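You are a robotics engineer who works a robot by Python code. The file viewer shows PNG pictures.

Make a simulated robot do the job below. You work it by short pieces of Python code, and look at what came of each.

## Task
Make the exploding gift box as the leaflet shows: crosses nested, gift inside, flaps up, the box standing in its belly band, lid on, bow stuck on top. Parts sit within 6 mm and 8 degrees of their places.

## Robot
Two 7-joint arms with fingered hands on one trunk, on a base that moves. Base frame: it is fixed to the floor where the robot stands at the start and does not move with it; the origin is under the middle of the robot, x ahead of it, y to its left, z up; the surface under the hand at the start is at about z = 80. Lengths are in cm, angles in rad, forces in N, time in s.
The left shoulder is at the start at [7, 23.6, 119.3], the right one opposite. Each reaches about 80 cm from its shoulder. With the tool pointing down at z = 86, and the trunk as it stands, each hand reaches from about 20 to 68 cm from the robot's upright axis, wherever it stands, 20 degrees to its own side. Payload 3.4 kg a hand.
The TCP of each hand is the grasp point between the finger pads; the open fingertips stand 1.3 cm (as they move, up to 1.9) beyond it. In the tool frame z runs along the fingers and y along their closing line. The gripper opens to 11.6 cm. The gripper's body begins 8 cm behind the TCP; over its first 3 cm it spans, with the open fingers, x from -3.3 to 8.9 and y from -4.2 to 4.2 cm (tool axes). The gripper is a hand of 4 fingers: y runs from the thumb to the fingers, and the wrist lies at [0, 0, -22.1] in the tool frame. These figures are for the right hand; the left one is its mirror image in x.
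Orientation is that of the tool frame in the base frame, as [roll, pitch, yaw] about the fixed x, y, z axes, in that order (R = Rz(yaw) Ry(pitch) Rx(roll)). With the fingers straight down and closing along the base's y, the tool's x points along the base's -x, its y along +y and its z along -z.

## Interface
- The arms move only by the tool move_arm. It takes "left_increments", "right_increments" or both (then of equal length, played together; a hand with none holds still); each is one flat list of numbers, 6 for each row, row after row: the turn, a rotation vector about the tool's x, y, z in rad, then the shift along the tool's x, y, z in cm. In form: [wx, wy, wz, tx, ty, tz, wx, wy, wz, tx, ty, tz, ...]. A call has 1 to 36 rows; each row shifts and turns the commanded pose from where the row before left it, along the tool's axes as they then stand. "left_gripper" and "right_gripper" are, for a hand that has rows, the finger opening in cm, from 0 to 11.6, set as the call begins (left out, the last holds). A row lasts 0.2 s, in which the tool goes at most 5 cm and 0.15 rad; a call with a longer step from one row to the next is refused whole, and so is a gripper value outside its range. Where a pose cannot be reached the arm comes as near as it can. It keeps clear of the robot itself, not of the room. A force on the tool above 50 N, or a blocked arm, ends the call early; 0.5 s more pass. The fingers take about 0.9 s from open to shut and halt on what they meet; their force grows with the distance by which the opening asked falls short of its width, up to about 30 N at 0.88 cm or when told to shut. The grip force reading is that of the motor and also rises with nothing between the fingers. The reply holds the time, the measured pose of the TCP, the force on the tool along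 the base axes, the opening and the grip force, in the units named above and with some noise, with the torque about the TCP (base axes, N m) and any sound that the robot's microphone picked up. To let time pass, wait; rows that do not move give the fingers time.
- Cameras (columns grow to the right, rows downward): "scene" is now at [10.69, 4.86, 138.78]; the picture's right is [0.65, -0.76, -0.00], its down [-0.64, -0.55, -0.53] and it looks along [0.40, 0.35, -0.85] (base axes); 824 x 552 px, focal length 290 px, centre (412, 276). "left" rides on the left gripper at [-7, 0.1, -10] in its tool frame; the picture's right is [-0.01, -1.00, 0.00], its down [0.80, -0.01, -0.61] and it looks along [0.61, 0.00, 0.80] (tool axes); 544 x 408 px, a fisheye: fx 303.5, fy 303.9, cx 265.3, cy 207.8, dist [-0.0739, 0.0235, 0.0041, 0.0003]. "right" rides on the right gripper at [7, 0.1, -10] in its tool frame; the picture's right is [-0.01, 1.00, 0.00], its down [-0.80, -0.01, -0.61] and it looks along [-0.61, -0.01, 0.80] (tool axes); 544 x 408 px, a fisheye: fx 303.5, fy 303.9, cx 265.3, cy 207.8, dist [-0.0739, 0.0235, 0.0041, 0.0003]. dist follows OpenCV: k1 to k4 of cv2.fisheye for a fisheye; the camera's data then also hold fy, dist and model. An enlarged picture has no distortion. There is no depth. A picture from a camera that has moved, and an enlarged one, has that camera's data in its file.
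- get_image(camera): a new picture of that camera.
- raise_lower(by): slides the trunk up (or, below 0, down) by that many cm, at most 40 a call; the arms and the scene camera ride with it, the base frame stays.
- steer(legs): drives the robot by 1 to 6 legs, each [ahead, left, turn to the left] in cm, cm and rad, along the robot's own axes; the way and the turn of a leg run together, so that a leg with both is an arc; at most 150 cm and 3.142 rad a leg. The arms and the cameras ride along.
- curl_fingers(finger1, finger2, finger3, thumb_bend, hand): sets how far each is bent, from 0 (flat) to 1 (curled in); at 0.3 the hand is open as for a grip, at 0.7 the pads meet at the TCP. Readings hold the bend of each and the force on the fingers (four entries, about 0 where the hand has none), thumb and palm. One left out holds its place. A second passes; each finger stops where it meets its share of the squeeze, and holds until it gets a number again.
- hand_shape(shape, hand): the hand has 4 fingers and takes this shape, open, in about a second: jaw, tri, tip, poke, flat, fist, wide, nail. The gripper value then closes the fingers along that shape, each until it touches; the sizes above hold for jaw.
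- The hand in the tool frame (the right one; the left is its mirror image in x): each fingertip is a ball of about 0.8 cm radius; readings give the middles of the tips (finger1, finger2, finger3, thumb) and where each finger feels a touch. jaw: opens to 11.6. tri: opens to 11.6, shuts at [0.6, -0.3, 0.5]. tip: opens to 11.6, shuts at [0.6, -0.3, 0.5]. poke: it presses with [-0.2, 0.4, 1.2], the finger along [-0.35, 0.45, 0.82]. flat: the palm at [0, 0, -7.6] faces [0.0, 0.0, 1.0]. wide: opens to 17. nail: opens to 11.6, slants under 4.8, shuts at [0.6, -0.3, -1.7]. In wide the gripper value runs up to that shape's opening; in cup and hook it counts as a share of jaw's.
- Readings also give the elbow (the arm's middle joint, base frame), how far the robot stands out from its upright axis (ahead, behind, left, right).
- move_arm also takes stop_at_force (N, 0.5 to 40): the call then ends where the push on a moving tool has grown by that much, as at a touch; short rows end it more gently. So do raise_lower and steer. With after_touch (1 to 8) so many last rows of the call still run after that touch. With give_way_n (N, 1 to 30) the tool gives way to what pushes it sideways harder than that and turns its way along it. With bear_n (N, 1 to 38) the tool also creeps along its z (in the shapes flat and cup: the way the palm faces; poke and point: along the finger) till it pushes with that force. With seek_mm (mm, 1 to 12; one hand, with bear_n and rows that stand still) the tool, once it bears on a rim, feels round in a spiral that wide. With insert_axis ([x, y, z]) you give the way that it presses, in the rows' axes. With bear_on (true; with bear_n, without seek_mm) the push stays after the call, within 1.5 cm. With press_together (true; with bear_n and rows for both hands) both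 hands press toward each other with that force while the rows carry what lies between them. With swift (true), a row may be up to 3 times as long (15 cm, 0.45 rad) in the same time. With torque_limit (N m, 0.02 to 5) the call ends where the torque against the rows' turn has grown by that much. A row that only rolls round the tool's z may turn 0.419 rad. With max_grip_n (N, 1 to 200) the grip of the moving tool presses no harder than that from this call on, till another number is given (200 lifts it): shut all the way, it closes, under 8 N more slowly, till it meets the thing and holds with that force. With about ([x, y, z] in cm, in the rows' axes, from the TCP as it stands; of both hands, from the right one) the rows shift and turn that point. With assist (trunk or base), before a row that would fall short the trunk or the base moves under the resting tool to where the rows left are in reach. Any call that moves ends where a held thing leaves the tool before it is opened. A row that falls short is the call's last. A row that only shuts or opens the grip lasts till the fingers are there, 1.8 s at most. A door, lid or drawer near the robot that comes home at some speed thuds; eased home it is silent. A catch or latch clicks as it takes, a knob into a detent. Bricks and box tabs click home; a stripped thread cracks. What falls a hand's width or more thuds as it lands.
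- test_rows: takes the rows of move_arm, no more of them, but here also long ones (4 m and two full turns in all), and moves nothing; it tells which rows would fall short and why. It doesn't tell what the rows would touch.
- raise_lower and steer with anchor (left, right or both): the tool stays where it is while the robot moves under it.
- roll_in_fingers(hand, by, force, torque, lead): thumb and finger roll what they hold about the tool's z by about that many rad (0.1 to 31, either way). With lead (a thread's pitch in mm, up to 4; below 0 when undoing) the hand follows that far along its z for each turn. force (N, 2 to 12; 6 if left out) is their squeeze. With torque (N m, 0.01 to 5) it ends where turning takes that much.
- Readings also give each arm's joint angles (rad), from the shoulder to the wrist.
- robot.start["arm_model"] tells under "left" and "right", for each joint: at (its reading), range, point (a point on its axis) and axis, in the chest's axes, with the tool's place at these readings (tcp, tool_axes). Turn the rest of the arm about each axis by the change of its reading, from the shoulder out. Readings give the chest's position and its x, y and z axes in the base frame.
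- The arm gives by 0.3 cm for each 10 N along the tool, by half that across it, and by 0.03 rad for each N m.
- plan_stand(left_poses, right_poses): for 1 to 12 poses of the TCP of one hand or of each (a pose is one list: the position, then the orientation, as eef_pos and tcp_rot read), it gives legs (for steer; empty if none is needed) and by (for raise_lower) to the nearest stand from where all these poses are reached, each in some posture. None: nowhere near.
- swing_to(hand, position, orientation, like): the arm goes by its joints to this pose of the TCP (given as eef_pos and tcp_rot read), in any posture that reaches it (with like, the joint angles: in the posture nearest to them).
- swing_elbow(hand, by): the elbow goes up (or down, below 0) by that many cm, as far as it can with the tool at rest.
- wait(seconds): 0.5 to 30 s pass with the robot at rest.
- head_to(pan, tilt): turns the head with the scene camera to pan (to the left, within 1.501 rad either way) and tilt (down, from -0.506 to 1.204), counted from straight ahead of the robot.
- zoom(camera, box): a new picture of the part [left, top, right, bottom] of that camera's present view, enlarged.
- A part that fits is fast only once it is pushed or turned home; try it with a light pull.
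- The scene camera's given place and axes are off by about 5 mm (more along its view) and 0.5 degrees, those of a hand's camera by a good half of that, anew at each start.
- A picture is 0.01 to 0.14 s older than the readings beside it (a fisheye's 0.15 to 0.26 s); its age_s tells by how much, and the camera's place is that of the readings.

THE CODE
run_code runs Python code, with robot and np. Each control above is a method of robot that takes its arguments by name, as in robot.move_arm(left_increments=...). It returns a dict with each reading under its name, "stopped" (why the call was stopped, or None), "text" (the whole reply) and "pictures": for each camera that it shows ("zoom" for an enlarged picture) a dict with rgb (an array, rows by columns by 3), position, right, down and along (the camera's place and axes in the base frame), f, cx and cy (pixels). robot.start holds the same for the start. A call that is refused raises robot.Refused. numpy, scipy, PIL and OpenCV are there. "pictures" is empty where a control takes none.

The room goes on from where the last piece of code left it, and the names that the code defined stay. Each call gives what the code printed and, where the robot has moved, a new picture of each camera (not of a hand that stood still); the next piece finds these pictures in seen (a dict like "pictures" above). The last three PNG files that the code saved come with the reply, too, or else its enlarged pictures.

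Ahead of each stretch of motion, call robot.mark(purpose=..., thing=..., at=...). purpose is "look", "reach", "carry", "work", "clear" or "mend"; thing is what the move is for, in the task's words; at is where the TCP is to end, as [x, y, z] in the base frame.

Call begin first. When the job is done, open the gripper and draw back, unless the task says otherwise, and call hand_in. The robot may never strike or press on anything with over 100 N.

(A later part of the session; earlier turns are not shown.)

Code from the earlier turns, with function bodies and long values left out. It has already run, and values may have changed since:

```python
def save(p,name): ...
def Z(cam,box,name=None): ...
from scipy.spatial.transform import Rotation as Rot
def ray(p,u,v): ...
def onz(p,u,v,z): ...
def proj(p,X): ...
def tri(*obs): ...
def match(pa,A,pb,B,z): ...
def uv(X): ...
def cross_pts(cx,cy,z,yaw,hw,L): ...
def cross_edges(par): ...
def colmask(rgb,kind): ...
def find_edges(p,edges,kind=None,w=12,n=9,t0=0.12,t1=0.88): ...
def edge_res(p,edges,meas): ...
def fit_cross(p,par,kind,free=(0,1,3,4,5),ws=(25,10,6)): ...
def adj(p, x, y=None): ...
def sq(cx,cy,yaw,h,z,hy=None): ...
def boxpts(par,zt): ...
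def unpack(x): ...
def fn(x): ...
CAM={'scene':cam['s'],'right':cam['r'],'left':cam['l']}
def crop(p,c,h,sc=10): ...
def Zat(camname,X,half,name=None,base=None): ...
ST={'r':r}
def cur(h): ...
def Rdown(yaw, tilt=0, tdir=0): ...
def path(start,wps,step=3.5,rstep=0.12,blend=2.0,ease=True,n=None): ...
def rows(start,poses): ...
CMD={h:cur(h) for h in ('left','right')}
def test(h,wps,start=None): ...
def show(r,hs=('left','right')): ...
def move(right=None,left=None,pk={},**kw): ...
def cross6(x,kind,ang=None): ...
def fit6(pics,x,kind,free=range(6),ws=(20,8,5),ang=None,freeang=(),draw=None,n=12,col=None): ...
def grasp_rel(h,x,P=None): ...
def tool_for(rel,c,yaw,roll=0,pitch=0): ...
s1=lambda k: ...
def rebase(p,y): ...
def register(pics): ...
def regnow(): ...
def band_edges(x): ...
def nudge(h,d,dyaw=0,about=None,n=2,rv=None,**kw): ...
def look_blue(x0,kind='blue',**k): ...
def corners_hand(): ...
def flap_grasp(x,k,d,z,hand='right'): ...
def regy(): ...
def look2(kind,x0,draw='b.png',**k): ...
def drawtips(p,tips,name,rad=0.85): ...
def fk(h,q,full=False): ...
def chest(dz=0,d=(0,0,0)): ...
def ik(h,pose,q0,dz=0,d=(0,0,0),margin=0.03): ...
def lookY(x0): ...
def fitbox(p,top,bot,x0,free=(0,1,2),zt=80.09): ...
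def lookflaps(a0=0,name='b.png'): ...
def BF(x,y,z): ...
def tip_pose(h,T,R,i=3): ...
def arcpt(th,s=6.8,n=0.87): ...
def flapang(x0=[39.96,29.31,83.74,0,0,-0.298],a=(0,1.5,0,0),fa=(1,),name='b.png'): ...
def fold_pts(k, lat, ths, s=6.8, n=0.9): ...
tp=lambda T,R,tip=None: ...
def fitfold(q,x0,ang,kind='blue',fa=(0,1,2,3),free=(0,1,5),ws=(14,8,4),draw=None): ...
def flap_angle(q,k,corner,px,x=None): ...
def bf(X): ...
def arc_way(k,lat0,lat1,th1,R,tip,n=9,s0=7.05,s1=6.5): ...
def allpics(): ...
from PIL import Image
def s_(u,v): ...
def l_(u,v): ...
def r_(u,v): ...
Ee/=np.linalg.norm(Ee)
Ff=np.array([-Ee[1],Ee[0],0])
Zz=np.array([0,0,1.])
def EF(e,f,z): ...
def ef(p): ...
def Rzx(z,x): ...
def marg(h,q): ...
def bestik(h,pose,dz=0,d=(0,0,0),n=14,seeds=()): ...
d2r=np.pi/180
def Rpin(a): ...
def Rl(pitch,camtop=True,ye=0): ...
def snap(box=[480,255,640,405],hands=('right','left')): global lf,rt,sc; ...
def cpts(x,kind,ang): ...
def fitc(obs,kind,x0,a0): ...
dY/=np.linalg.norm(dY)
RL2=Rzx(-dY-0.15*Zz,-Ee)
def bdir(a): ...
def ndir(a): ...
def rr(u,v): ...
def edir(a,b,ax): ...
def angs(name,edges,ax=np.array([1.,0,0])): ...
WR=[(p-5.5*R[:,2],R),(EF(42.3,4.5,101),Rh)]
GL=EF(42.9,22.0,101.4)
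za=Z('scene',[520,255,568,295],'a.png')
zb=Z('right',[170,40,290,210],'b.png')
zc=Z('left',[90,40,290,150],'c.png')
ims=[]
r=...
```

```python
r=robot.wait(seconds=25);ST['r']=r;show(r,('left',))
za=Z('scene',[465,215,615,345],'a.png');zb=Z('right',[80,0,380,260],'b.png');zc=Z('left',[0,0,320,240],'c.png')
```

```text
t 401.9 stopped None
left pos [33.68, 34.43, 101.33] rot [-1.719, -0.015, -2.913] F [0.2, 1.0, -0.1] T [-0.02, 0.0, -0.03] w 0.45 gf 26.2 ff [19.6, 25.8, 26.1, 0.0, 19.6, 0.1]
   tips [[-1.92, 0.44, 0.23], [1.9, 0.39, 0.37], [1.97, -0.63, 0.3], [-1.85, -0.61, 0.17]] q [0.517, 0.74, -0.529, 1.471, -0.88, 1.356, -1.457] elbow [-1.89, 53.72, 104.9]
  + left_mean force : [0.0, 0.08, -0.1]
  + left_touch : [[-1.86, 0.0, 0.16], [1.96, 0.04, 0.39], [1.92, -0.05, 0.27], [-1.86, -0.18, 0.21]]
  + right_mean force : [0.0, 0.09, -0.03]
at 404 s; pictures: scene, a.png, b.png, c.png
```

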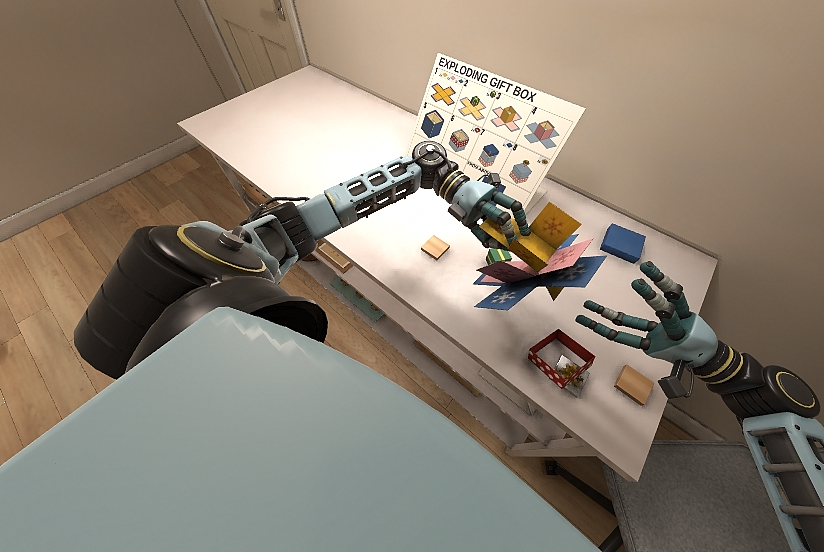

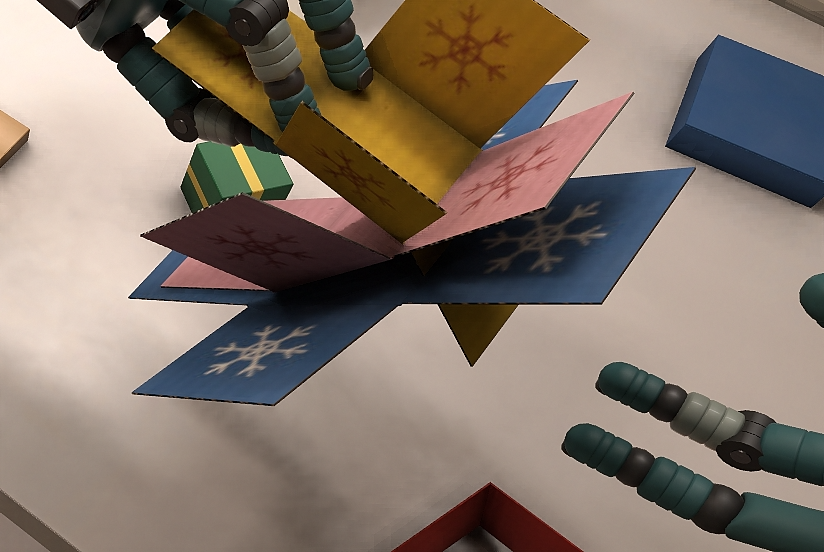

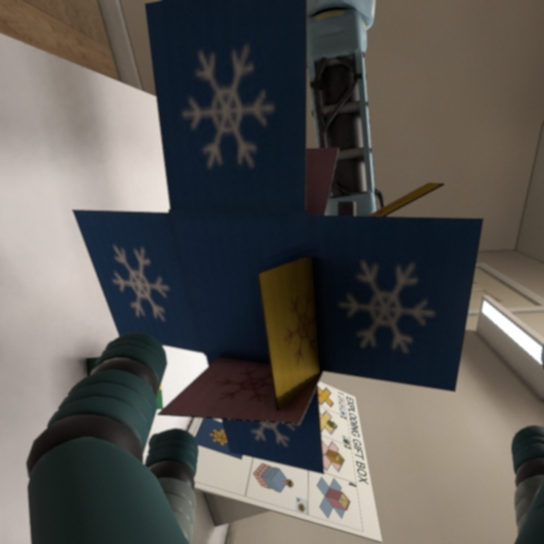

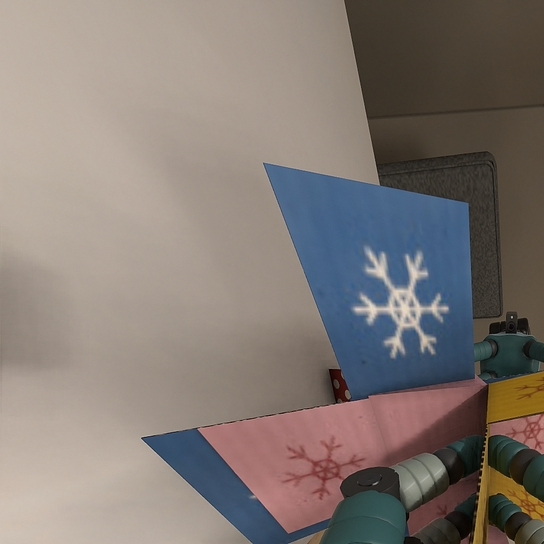

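```python
A=adj(za,CAM['scene']);B=adj(zb,CAM['right']);C=adj(zc,CAM['left'])
pts={'BD tC':[(A,577,80),(B,323,471),(C,469,203)],'B CD':[(B,322,371),(C,473,378)],'B CB':[(A,400,304),(B,305,212)],'B2 tB':[(A,602,303),(B,482,219)],'B2 tD':[(A,695,168),(B,456,390)],
'Y2 tB':[(A,472,366),(B,260,274)],'BA tB':[(A,128,298),(B,74,210)],'P CD':[(A,482,150),(C,487,382)],'PD tA':[(B,160,414)],'B AD':[(B,206,355),(C,351,401)],'P2 tD':[(A,633,92)]}
for k,o_ in pts.items():
    if len(o_)>1: X,e=tri(*o_);print(k,ef(X),e)
```

```text
BD tC [53.49 13.89 99.32] [0.03, 0.28, 0.25]
B CD [46.83 16.67 99.77] [0.36, 0.36]
B CB [37.68 14.63 99.71] [0.08, 0.08]
B2 tB [ 37.34   9.51 106.09] [0.25, 0.25]
B2 tD [ 44.51   9.22 106.23] [0.12, 0.12]
Y2 tB [39.1  10.98 97.5 ] [0.48, 0.48]
BA tB [39.22 25.45 84.48] [0.88, 0.88]
P CD [ 46.07  15.48 100.22] [0.1, 0.1]
B AD [45.83 18.27 92.39] [0.44, 0.44]
at 404 s; pictures: none, as the robot has not moved
```

```python
def Rpf(a): return Rzx(-np.sin(a)*Ff-np.cos(a)*Zz,Ee)
CMD['right']=cur('right');p,R=CMD['right']
Rg=Rpf(-40*d2r);GD=EF(50.8,15.8,97.6)
Rmid=Rpin(-68*d2r)@Rot.from_rotvec([0,0,np.pi/2]).as_matrix()
WR=[(EF(47,1.5,106),Rmid),(GD-8*Rg[:,2]-1.0*Ff+0.7*Ee,Rg)]
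test('right',WR+[(GD,Rg),(GD-7*Ff,Rpf(-10*d2r))])
```

```text
every row is in reach
right fingertips at the last pose, as now bent (base frame): [[49.2, 19.1, 96.0], [45.6, 17.9, 96.0], [41.5, 30.2, 98.3], [45.0, 31.4, 98.4]]
at 408 s; pictures: scene
```

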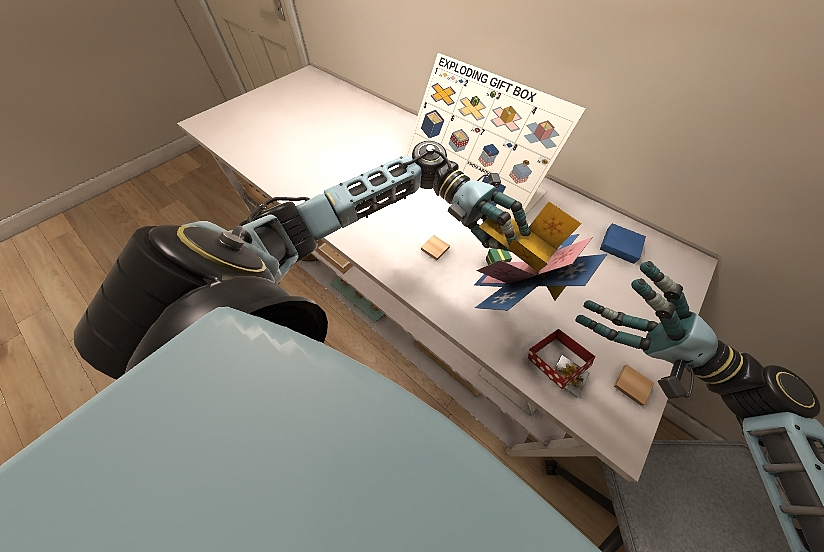

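```python
robot.mark(purpose='mend',thing='blue cross',at=list(GD))
r=move(right=WR+[(GD-4*Rg[:,2],Rg)],right_gripper=5.0,pk=dict(step=2.5,rstep=0.14,blend=1.0))
S=snap([470,205,640,350])
```

```text
t 414.7 stopped None
right pos [43.87, 28.85, 100.67] rot [-2.446, -0.008, 0.32] F [0.3, 0.1, -0.3] T [-0.01, -0.01, -0.04] w 4.98 gf 0.0 ff [0.1, 0.0, 0.1, 0.0, 0.0, 0.0]
   tips [[1.96, 3.31, 0.54], [-1.93, 3.29, 0.43], [-1.88, -3.37, 0.41], [1.71, -3.28, 0.45]] q [1.557, 0.396, -1.669, 1.243, 2.135, -0.983, 2.208] elbow [33.41, -11.07, 121.09]
  + left_touch : [[-1.92, -0.08, 0.13], [1.88, 0.03, 0.4], [1.89, -0.06, 0.42], [-1.92, -0.06, 0.21]]
  + right joints allow a turn about the tool's z of : [0.873, -5.236]
at 416 s; pictures: scene, right, scene.png, right.png, left.png
```

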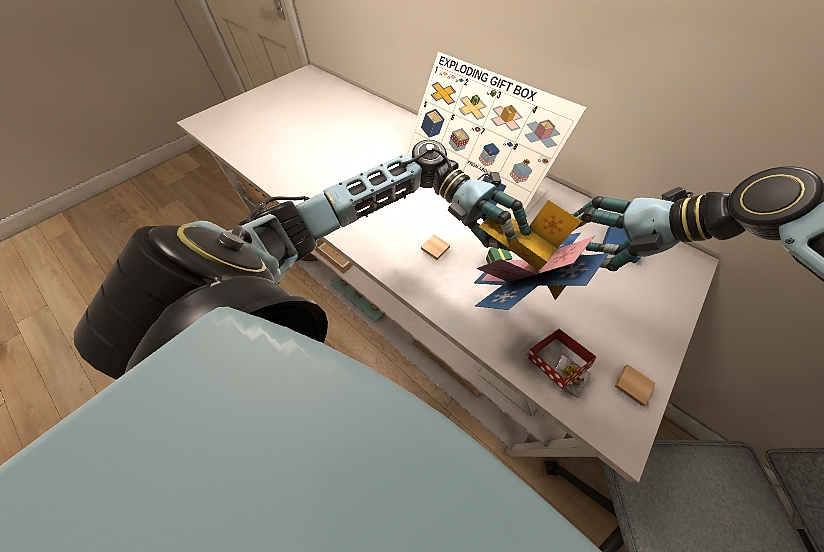

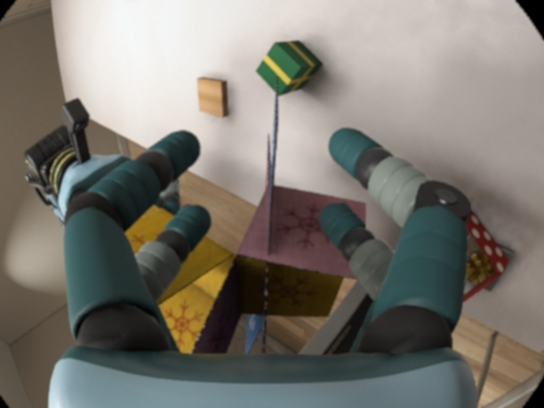

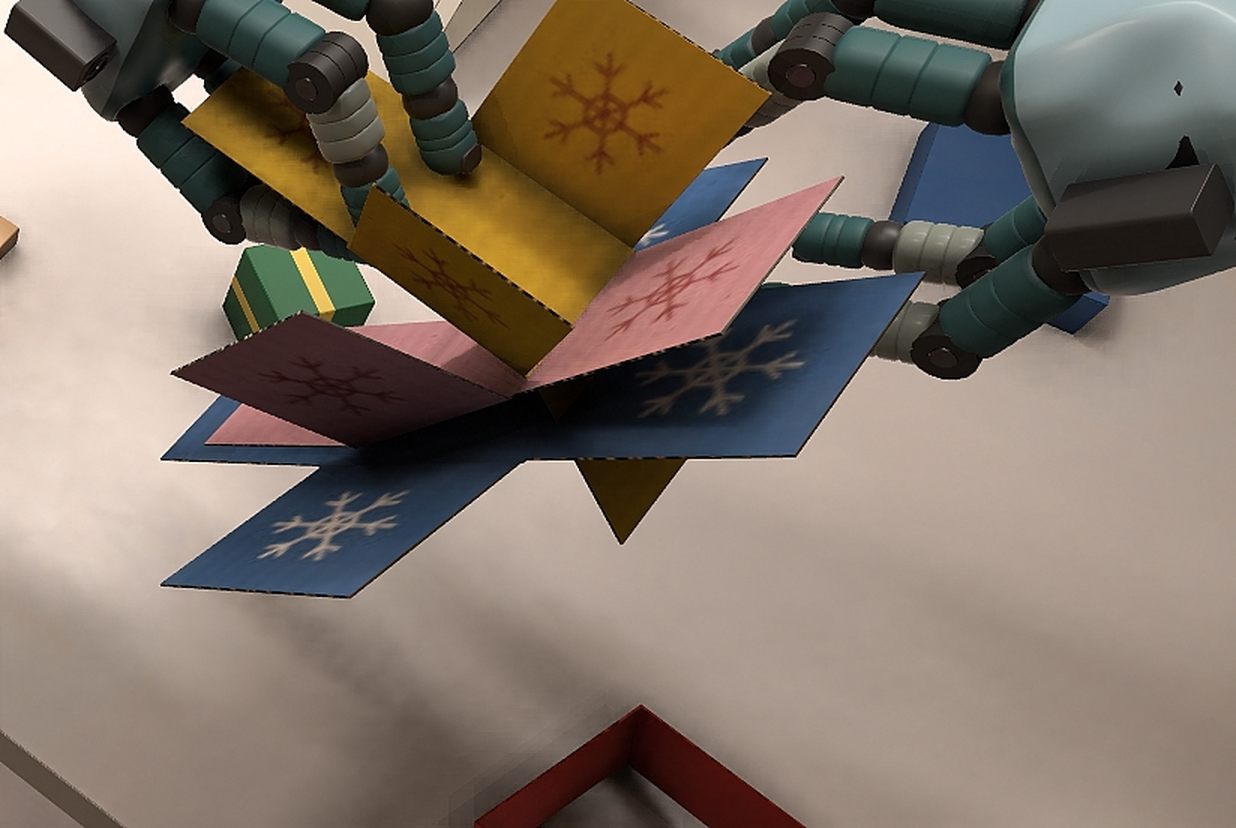

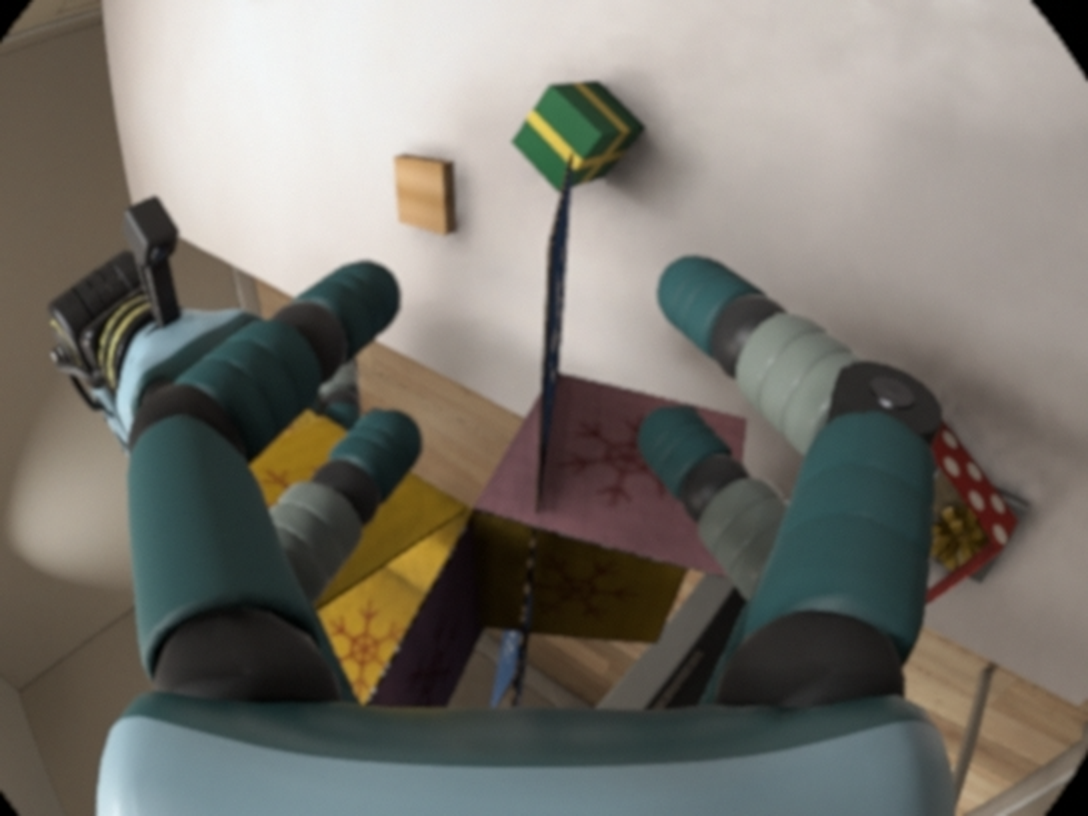

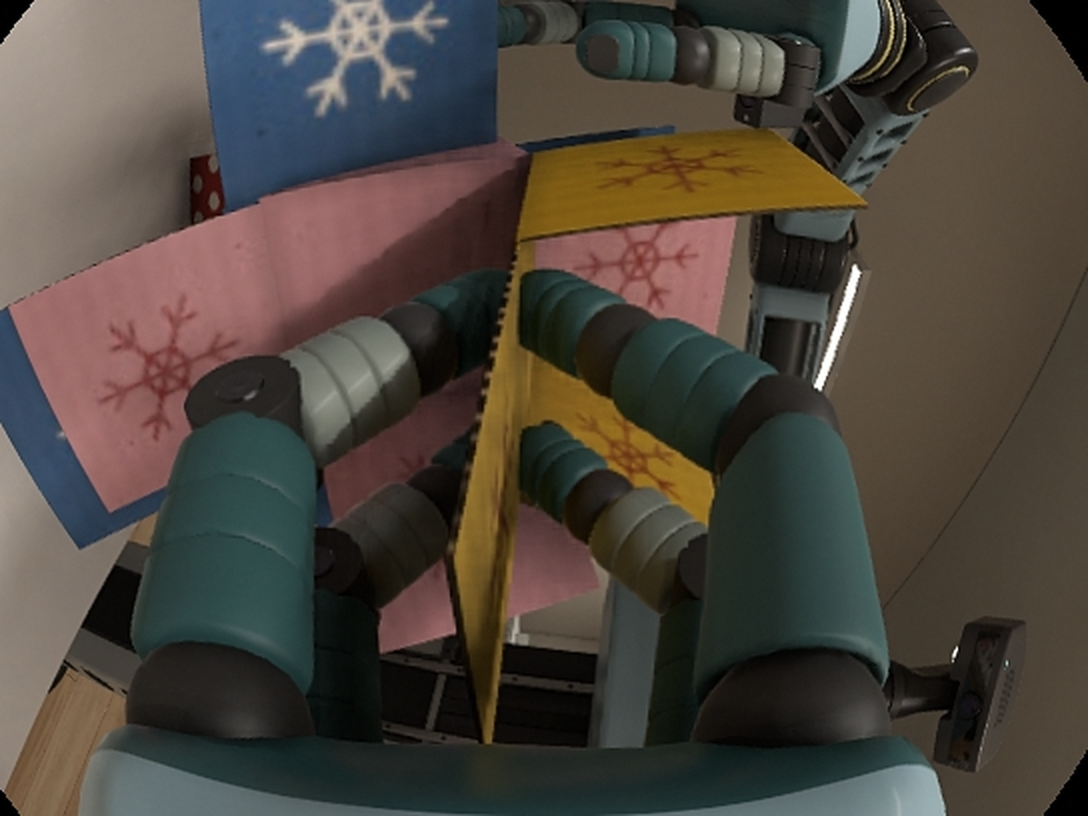

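```python
GD2=GD+0.6*Rg[:,2]+0.3*Rg[:,1]
robot.mark(purpose='mend',thing='blue cross',at=list(GD2))
r=move(right=[(GD2,Rg)],pk=dict(step=1.5))
r=robot.move_arm(right_increments=[0]*6,right_gripper=0,max_grip_n=18);ST['r']=r
r=robot.wait(seconds=0.5);ST['r']=r;show(r,('right',))
hy=EF(43,15.5,100.3)
Q=Rot.from_rotvec(-Ee*24*d2r).as_matrix()
W=[(hy+Rot.from_rotvec(-Ee*a*d2r).as_matrix()@(GD2-hy),Rot.from_rotvec(-Ee*a*d2r).as_matrix()@Rg) for a in (12,24)]
robot.mark(purpose='mend',thing='blue cross',at=list(W[-1][0]-5*Ff))
r=move(right=W,pk=dict(rstep=0.08),stop_at_force=8)
z0=robot.zoom(camera='right',box=[170,130,400,350])['pictures']['zoom']['rgb']
r=robot.move_arm(right_increments=[0]*6*30,bear_n=7,insert_axis=[0,1,0]);ST['r']=r;show(r)
z1=robot.zoom(camera='right',box=[170,130,400,350])['pictures']['zoom']['rgb']
S=snap([470,205,640,350],hands=('left',))
Image.fromarray(np.hstack([z0,z1])).save('right.png')
```

```text
t 417.7 stopped None
right pos [43.27, 31.32, 97.06] rot [-2.446, -0.008, 0.322] F [-0.2, 0.1, -0.8] T [-0.01, -0.01, -0.01] w 4.98 gf 0.1 ff [0.0, 0.1, 0.0, 0.0, 0.0, 0.0]
   tips [[1.96, 3.31, 0.54], [-1.93, 3.29, 0.43], [-1.88, -3.37, 0.41], [1.71, -3.28, 0.45]] q [1.485, 0.304, -1.677, 1.157, 2.103, -0.93, 2.189] elbow [32.62, -8.74, 118.74]
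  + left_touch : [[-1.89, -0.06, 0.12], [1.93, -0.08, 0.22], [1.85, -0.09, 0.36], [-1.96, -0.05, 0.16]]
  + right joints allow a turn about the tool's z of : [0.873, -5.236]
t 421.0 stopped None
right pos [43.03, 31.48, 97.14] rot [-2.442, -0.006, 0.321] F [-0.8, 1.9, 1.5] T [0.02, -0.01, -0.07] w 0.02 gf 17.5 ff [15.3, 13.3, 14.3, 0.1, 20.0, 0.0]
   tips [[1.93, 0.56, 0.44], [-1.87, 0.45, 0.27], [-1.83, -0.77, 0.24], [1.85, -0.6, 0.38]] q [1.485, 0.302, -1.677, 1.155, 2.103, -0.93, 2.189] elbow [32.62, -8.74, 118.74]
  + left_mean force : [0.0, -0.5, -0.23]
  + left_touch : [[-1.92, 0.03, 0.09], [1.88, -0.07, 0.47], [1.8, -0.1, 0.27], [-1.94, -0.16, 0.15]]
  + right_mean force : [0.19, 0.49, 0.33]
  + right_touch : [[1.84, -0.05, 0.41], [-1.81, -0.07, 0.31], [-1.88, -0.13, 0.34], [1.89, -0.15, 0.39]]
t 423.2 stopped None
right pos [43.37, 30.11, 97.31] rot [-2.856, -0.003, 0.32] F [-0.1, 0.6, 0.8] T [-0.04, -0.02, -0.1] w 0.07 gf 18.2 ff [17.3, 12.9, 14.0, 0.0, 19.1, 0.1]
   tips [[1.93, 0.56, 0.44], [-1.81, 0.34, 0.28], [-1.92, -0.85, 0.29], [1.85, -0.6, 0.38]] q [1.667, 0.086, -1.855, 1.012, 1.993, -1.169, 2.395] elbow [31.76, -3.04, 123.5]
  + left_touch : [[-1.84, -0.01, 0.16], [1.89, -0.03, 0.47], [1.96, -0.06, 0.38], [-1.95, -0.12, 0.22]]
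  + right_touch : [[1.91, 0.0, 0.32], [-1.78, -0.2, 0.22], [-1.86, -0.28, 0.3], [1.82, -0.03, 0.38]]
  + right joints allow a turn about the tool's z of : [0.698, -5.411]
t 430.3 stopped None
left pos [33.66, 34.41, 101.16] rot [-1.719, -0.017, -2.915] F [-0.9, -2.0, -0.6] T [-0.01, 0.17, -0.09] w 0.37 gf 25.9 ff [22.8, 24.6, 26.6, 0.0, 19.3, 0.0]
   tips [[-1.89, 0.61, 0.3], [1.97, 0.49, 0.42], [1.89, -0.62, 0.35], [-1.85, -0.39, 0.1]] q [0.518, 0.742, -0.529, 1.478, -0.88, 1.354, -1.449] elbow [-2.0, 53.71, 104.28]
right pos [44.1, 28.9, 96.88] rot [-2.861, -0.006, 0.317] F [-0.2, 3.1, 0.7] T [-0.1, -0.05, -0.26] w 0.21 gf 18.1 ff [22.5, 8.4, 15.9, 0.0, 16.1, 0.0]
   tips [[1.94, 0.6, 0.25], [-1.92, 0.17, 0.2], [-1.87, -0.95, 0.3], [1.91, -0.6, 0.42]] q [1.667, 0.122, -1.857, 1.049, 1.979, -1.162, 2.396] elbow [32.04, -4.13, 123.32]
  + left_mean force : [2.3, -2.96, -2.27]
  + left_touch : [[-1.89, 0.22, 0.18], [1.84, -0.04, 0.26], [1.91, -0.04, 0.31], [-1.77, 0.1, 0.13]]
  + right_mean force : [-2.08, 3.01, 2.26]
  + right_touch : [[1.93, 0.0, 0.33], [-1.76, -0.37, 0.35], [-1.82, -0.51, 0.24], [1.97, -0.17, 0.24]]
  + right joints allow a turn about the tool's z of : [0.698, -5.411]
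at 431 s; pictures: scene, right, scene.png, left.png, right.png
```

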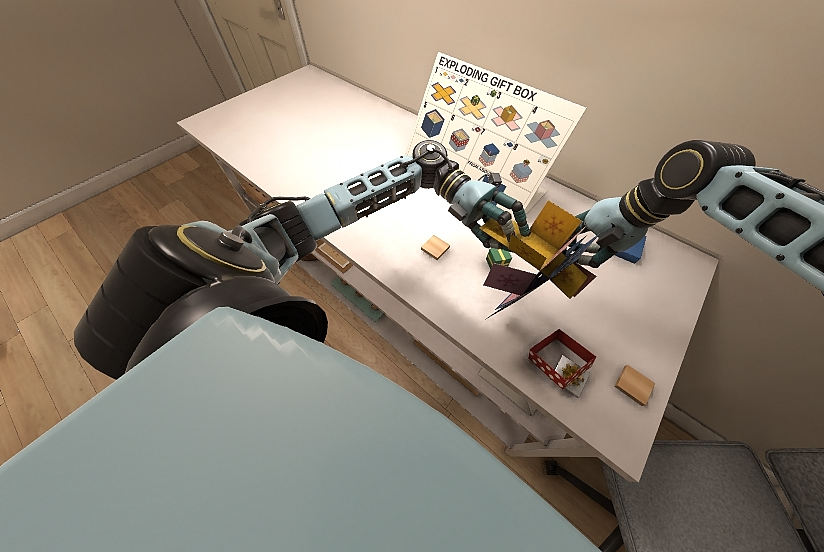

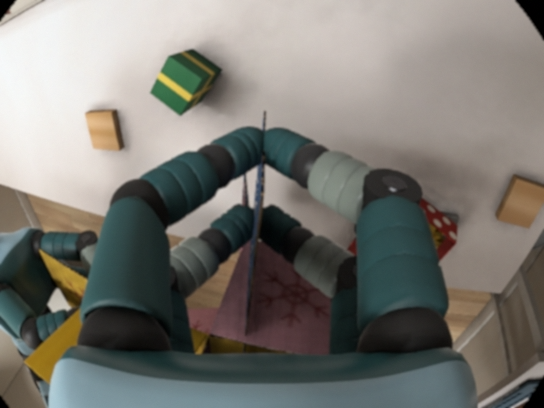

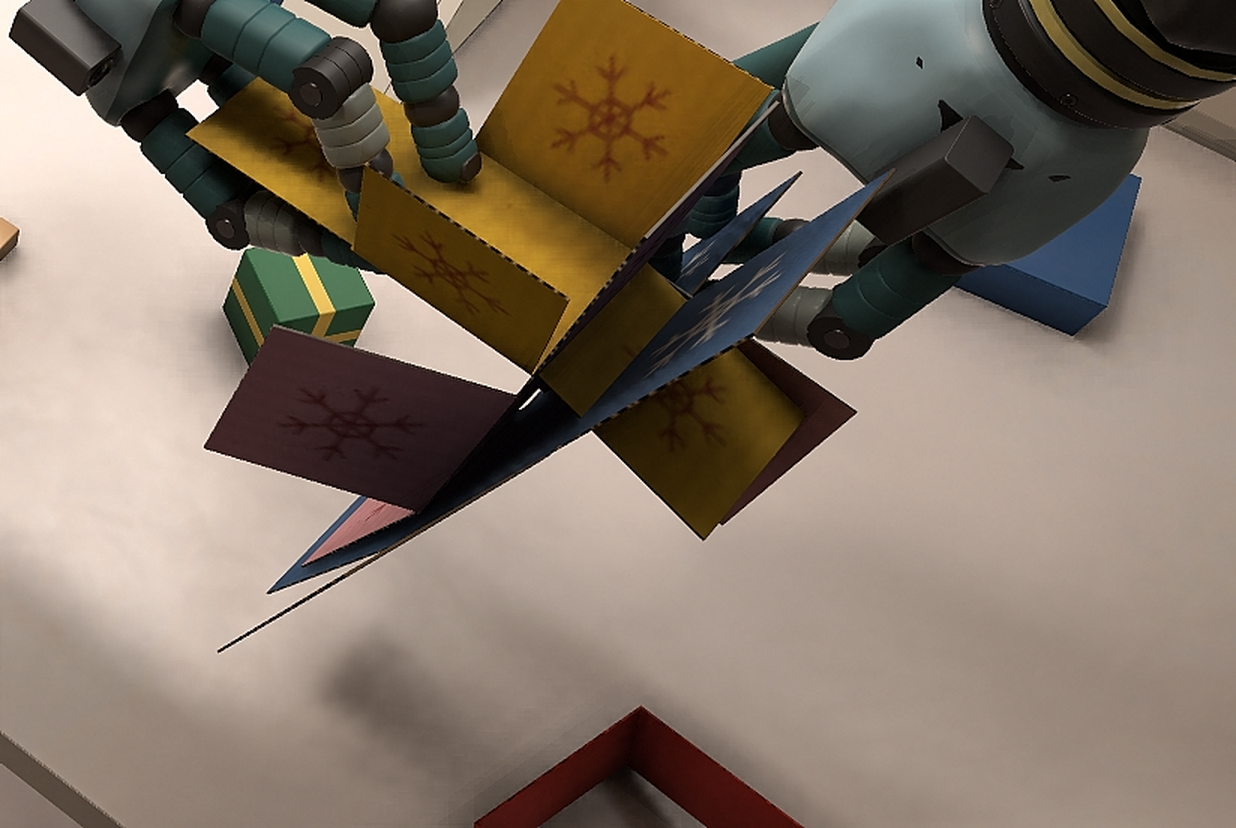

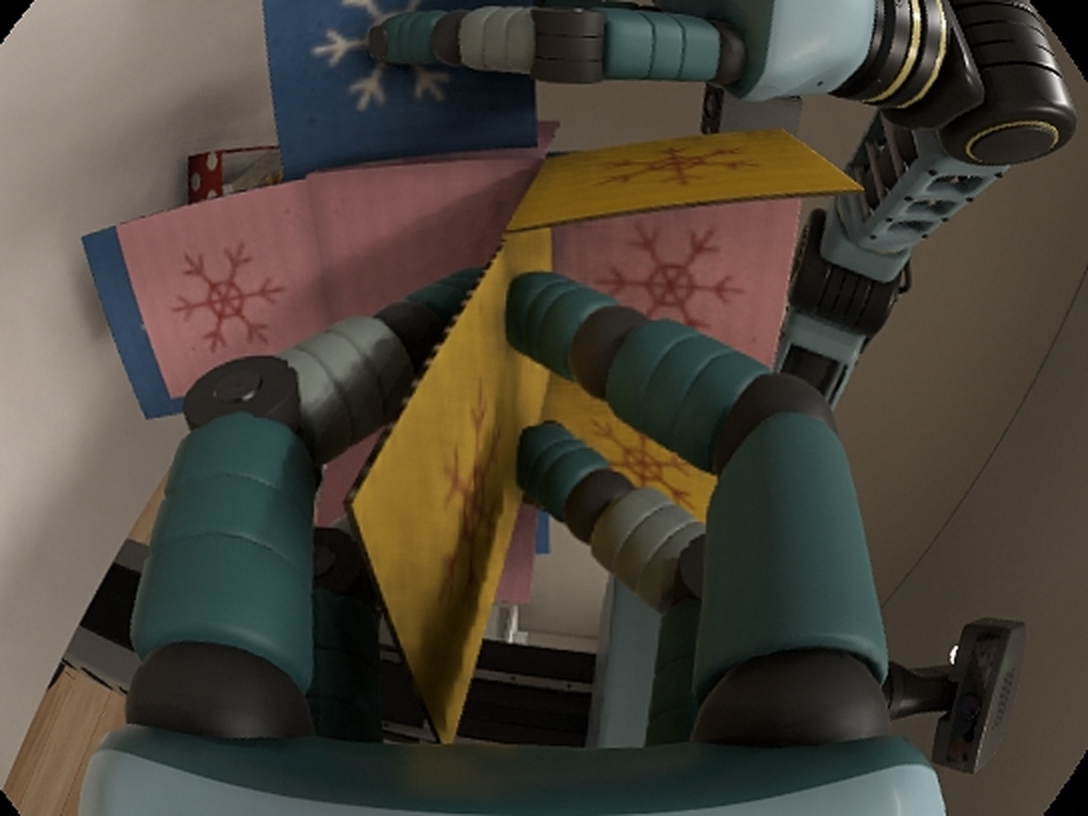

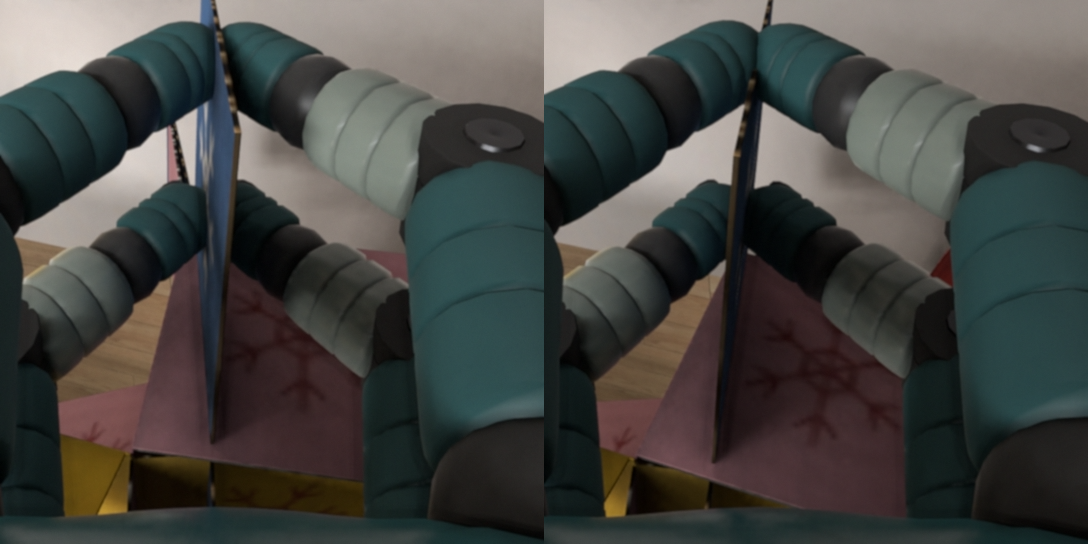

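```python
za=Z('scene',[470,230,660,420],'a.png');A=adj(za,CAM['scene'])
Image.open('a.png').resize((1236,828),Image.LANCZOS).save('a.png')
print(za['rgb'].shape)
```

```text
(552, 824, 3)
at 433 s; pictures: a.png
```

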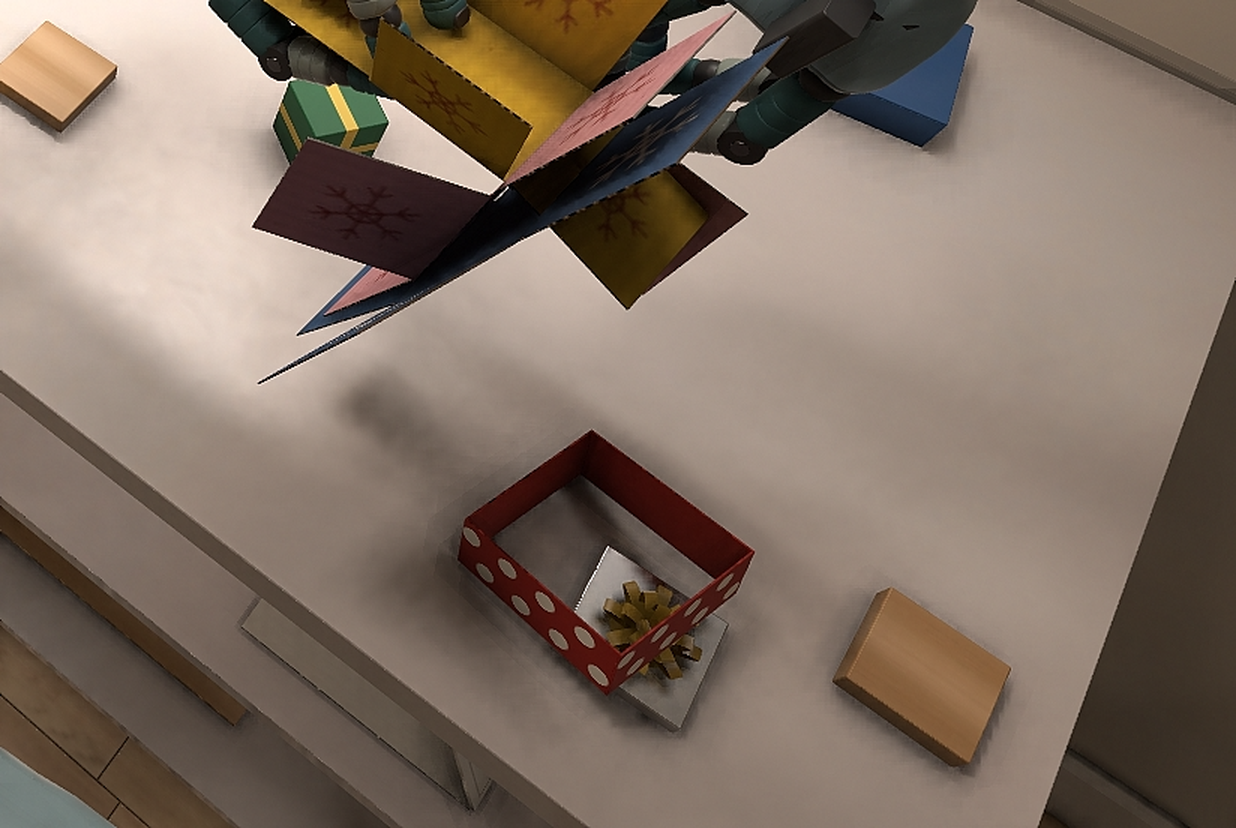

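```python
def so(u,v,z): return ef(onz(A,(u+.5)/1.5-.5,(v+.5)/1.5-.5,z))
print('band top A',so(592,431,83.5),so(464,519,83.5),'bottom',so(583,474,80.1),so(459,561,80.1))
print('band top C',so(753,551,85.7),so(617,654,85.7))
print('gift',so(388,122,84.4),so(290,82,84.4),so(273,124,80.1),so(373,158,80.1))
print('edge',so(0,370,80.08),so(590,820,80.08),'right',so(1235,280,80.08),so(1040,820,80.08))
print('block',so(608,547,80.7),so(728,622,80.7),so(678,728,80.7))
print('riser',so(890,588,81.3),so(1011,668,81.3),so(48,22,81.3),so(117,68,81.3))
print('lid',so(935,125,82.3),so(971,25,82.3))
for c in (38,):
  for th in (50,60,70):
    Rl_=Rzx(-np.cos(th*d2r)*Ff-np.sin(th*d2r)*Zz,-Ee)
    P=(EF(c,17.5,87.2)+6.6*(np.cos(th*d2r)*Ff+np.sin(th*d2r)*Zz),Rl_)
    print(th,bestik('left',P,n=0,seeds=[np.array(ST['r']['left_joint angles'])]))
Rp=Rzx(-Zz,-Ff)
print(Rp[:,1]@Ee,bestik('right',(EF(49,20,86),Rp),n=4,seeds=[np.array(ST['r']['right_joint angles'])])[:3])
```

```text
band top A [43.44  6.1  83.5 ] [35.52  8.81 83.5 ] bottom [43.21  4.9  80.1 ] [35.24  7.62 80.1 ]
band top C [41.28 -1.46 85.7 ] [33.26  1.32 85.7 ]
gift [52.63 22.73 84.4 ] [51.53 28.35 84.4 ] [51.66 28.44 80.1 ] [53.32 22.66 80.1 ]
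edge [28.87 31.   80.08] [28.66 -2.18 80.08] right [ 76.72 -17.96  80.08] [ 41.28 -17.36  80.08]
block [40.18  2.48 80.7 ] [40.44 -3.36 80.7 ] [34.46 -3.43 80.7 ]
riser [46.51 -8.44 81.3 ] [ 46.36 -13.9   81.3 ] [48.45 42.9  81.3 ] [48.27 37.56 81.3 ]
lid [74.32 -1.22 82.3 ] [83.38 -0.52 82.3 ]
50 [(np.float64(0.58), array([ 0.52,  0.91, -0.71,  1.93, -1.59,  1.23, -0.9 ]))]
60 [(np.float64(0.55), array([ 0.63,  0.83, -0.77,  1.97, -1.77,  1.4 , -0.71]))]
70 [(np.float64(0.44), array([ 0.76,  0.72, -0.86,  1.96, -1.89,  1.57, -0.57]))]
-1.0000000000000002 []
at 433 s; pictures: none, as the robot has not moved
```

```python
CMD['right']=cur('right');CMD['left']=(GL,RL2)
p,R=CMD['right']
robot.mark(purpose='mend',thing='blue cross',at=list(EF(52,8,104)))
r=move(right=[(p-0.3*R[:,2]-0.6*R[:,1],R)],right_gripper=4.0,max_grip_n=200,pk=dict(n=3))
r=move(right=[(p-5*R[:,2]-0.6*R[:,1],R),(EF(53,7,103),Rpf(-25*d2r))],pk=dict(step=2.5))
th=55*d2r
uY=np.cos(th)*dY+np.sin(th)*Zz
RL3=Rzx(-uY,-Ee)
HY=EF(38.3,18.5,93.5)
GL=HY+6.7*uY
test('left',[(GL,RL3),(GL-7*Zz,RL3)])
robot.mark(purpose='mend',thing='tangled crosses',at=list(GL))
r=move(left=[(GL,RL3)],pk=dict(step=1.2,rstep=0.07))
S=snap([440,225,610,370])
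```

```text
t 434.9 stopped None
right pos [43.8, 29.33, 97.3] rot [-2.862, -0.003, 0.321] F [0.9, 1.0, -0.1] T [-0.01, -0.01, -0.01] w 4.18 gf 0.1 ff [0.1, 0.0, 0.1, 0.0, 0.0, 0.0]
   tips [[1.93, 2.7, 0.47], [-1.89, 2.7, 0.54], [-1.89, -3.08, 0.42], [1.8, -2.77, 0.36]] q [1.669, 0.106, -1.848, 1.03, 1.983, -1.178, 2.391] elbow [31.67, -3.5, 123.33]
  + left_touch : [[-1.92, -0.01, 0.18], [1.88, -0.04, 0.33], [1.88, -0.18, 0.3], [-1.89, -0.12, 0.23]]
  + right joints allow a turn about the tool's z of : [0.698, -5.411]
t 436.7 stopped None
right pos [47.79, 23.63, 102.95] rot [-2.703, 0.003, 0.333] F [0.0, 0.7, -1.3] T [0.0, 0.05, 0.0] w 4.17 gf 0.0 ff [0.0, 0.0, 0.0, 0.0, 0.0, 0.1]
   tips [[1.93, 2.7, 0.47], [-1.94, 2.88, 0.46], [-1.88, -2.91, 0.39], [1.8, -2.77, 0.36]] q [1.681, 0.356, -1.721, 1.11, 2.058, -1.236, 2.22] elbow [32.85, -10.36, 124.33]
  + left_touch : [[-1.9, -0.02, 0.13], [1.89, 0.05, 0.41], [1.97, -0.12, 0.28], [-1.92, -0.15, 0.2]]
  + right joints allow a turn about the tool's z of : [0.873, -5.236]
every row is in reach
left fingertips at the last pose, as now bent (base frame): [[31.3, 34.3, 91.4], [27.7, 33.1, 91.4], [28.0, 32.3, 92.1], [31.6, 33.5, 92.0]]
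t 440.3 stopped None
left pos [29.62, 33.39, 98.78] rot [-2.537, -0.044, -2.848] F [0.5, 0.4, 0.4] T [0.0, 0.04, 0.02] w 0.38 gf 25.8 ff [19.1, 25.7, 25.7, 0.0, 19.6, 0.0]
   tips [[-1.88, 0.5, 0.16], [1.84, 0.45, 0.4], [1.89, -0.62, 0.35], [-1.88, -0.56, 0.17]] q [0.813, 0.927, -0.813, 1.943, -1.492, 1.4, -0.754] elbow [-1.21, 57.26, 111.17]
  + left_touch : [[-1.9, -0.01, 0.13], [1.87, 0.03, 0.42], [1.9, -0.04, 0.27], [-1.73, -0.17, 0.19]]
  + left joints allow a turn about the tool's z of : [2.094, -3.665]
at 441 s; pictures: scene, right, left, scene.png, right.png, left.png
```

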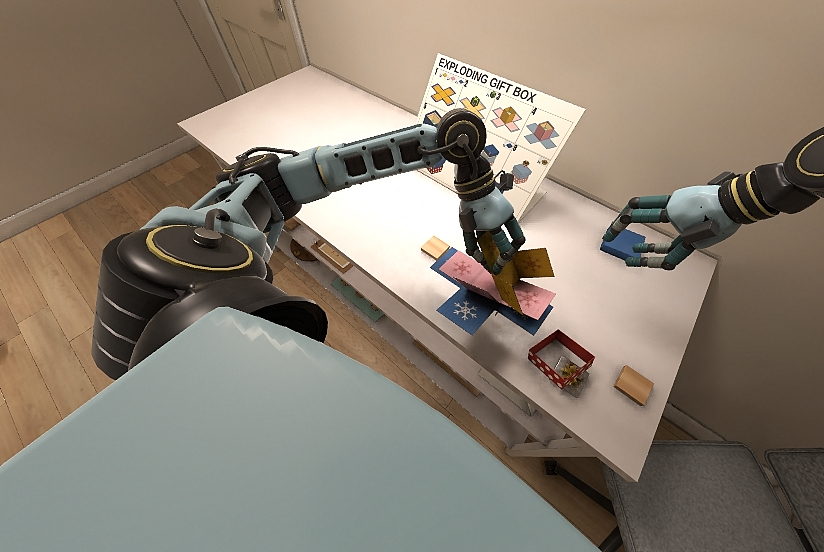

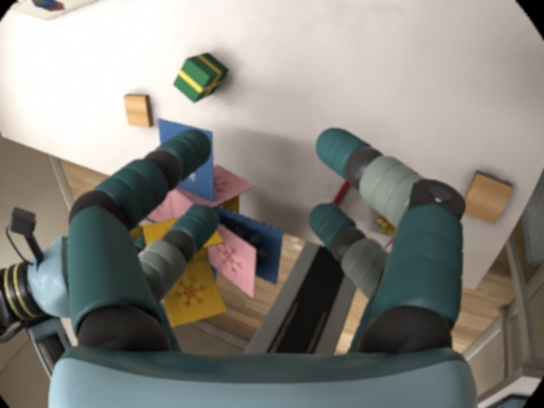

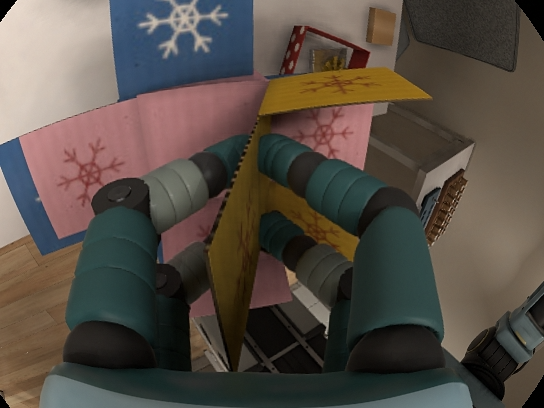

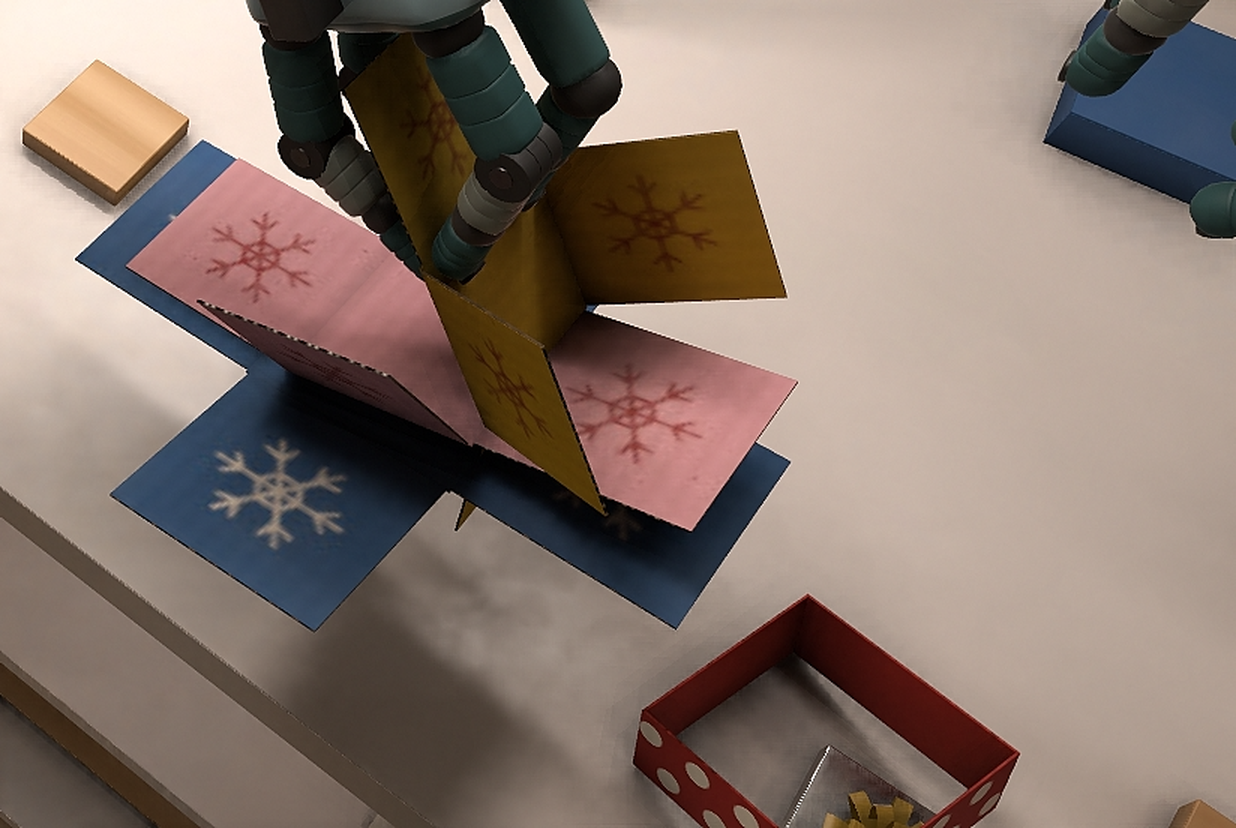

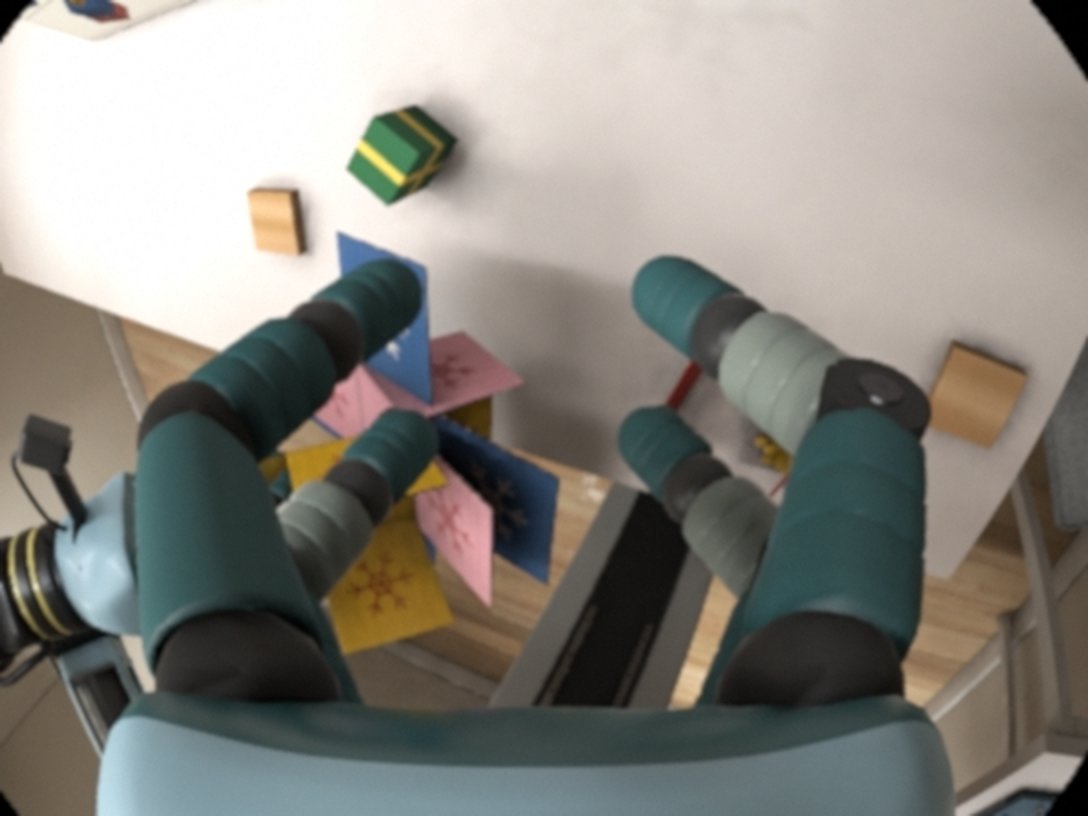

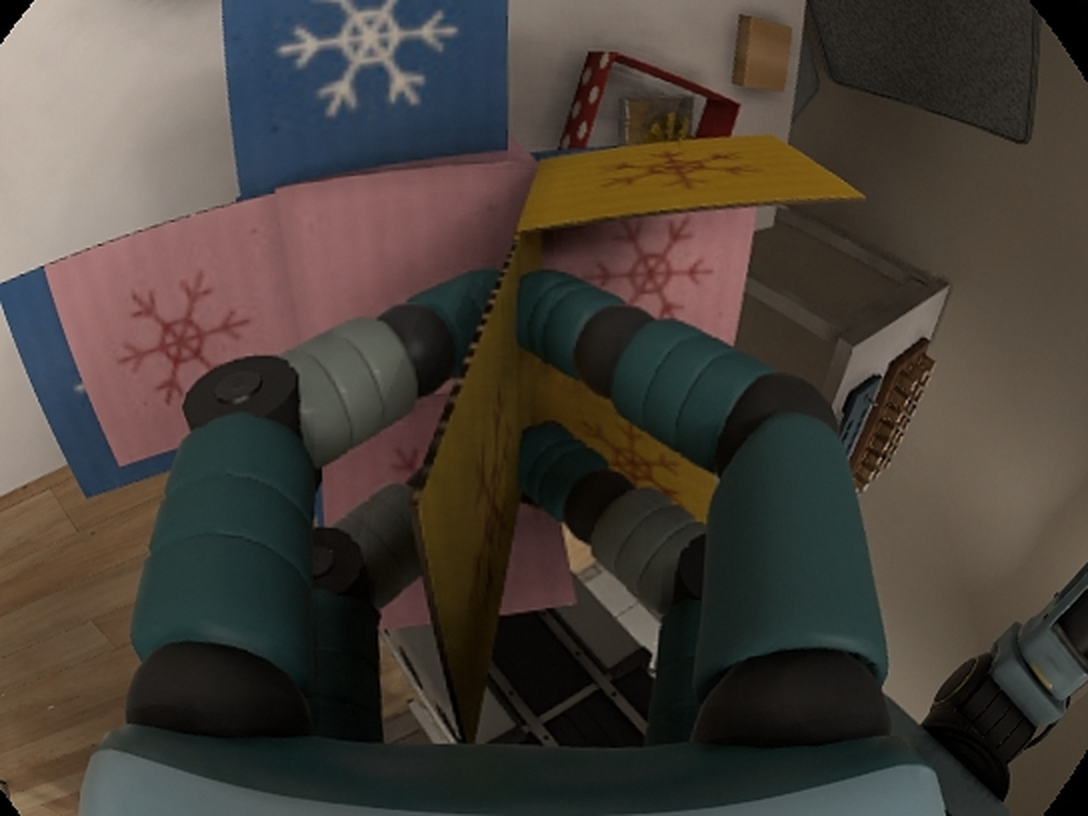

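```python
import inspect
snap([440,225,610,370], ('left','right'))
```

```text
at 446 s; pictures: scene.png, left.png, right.png
```

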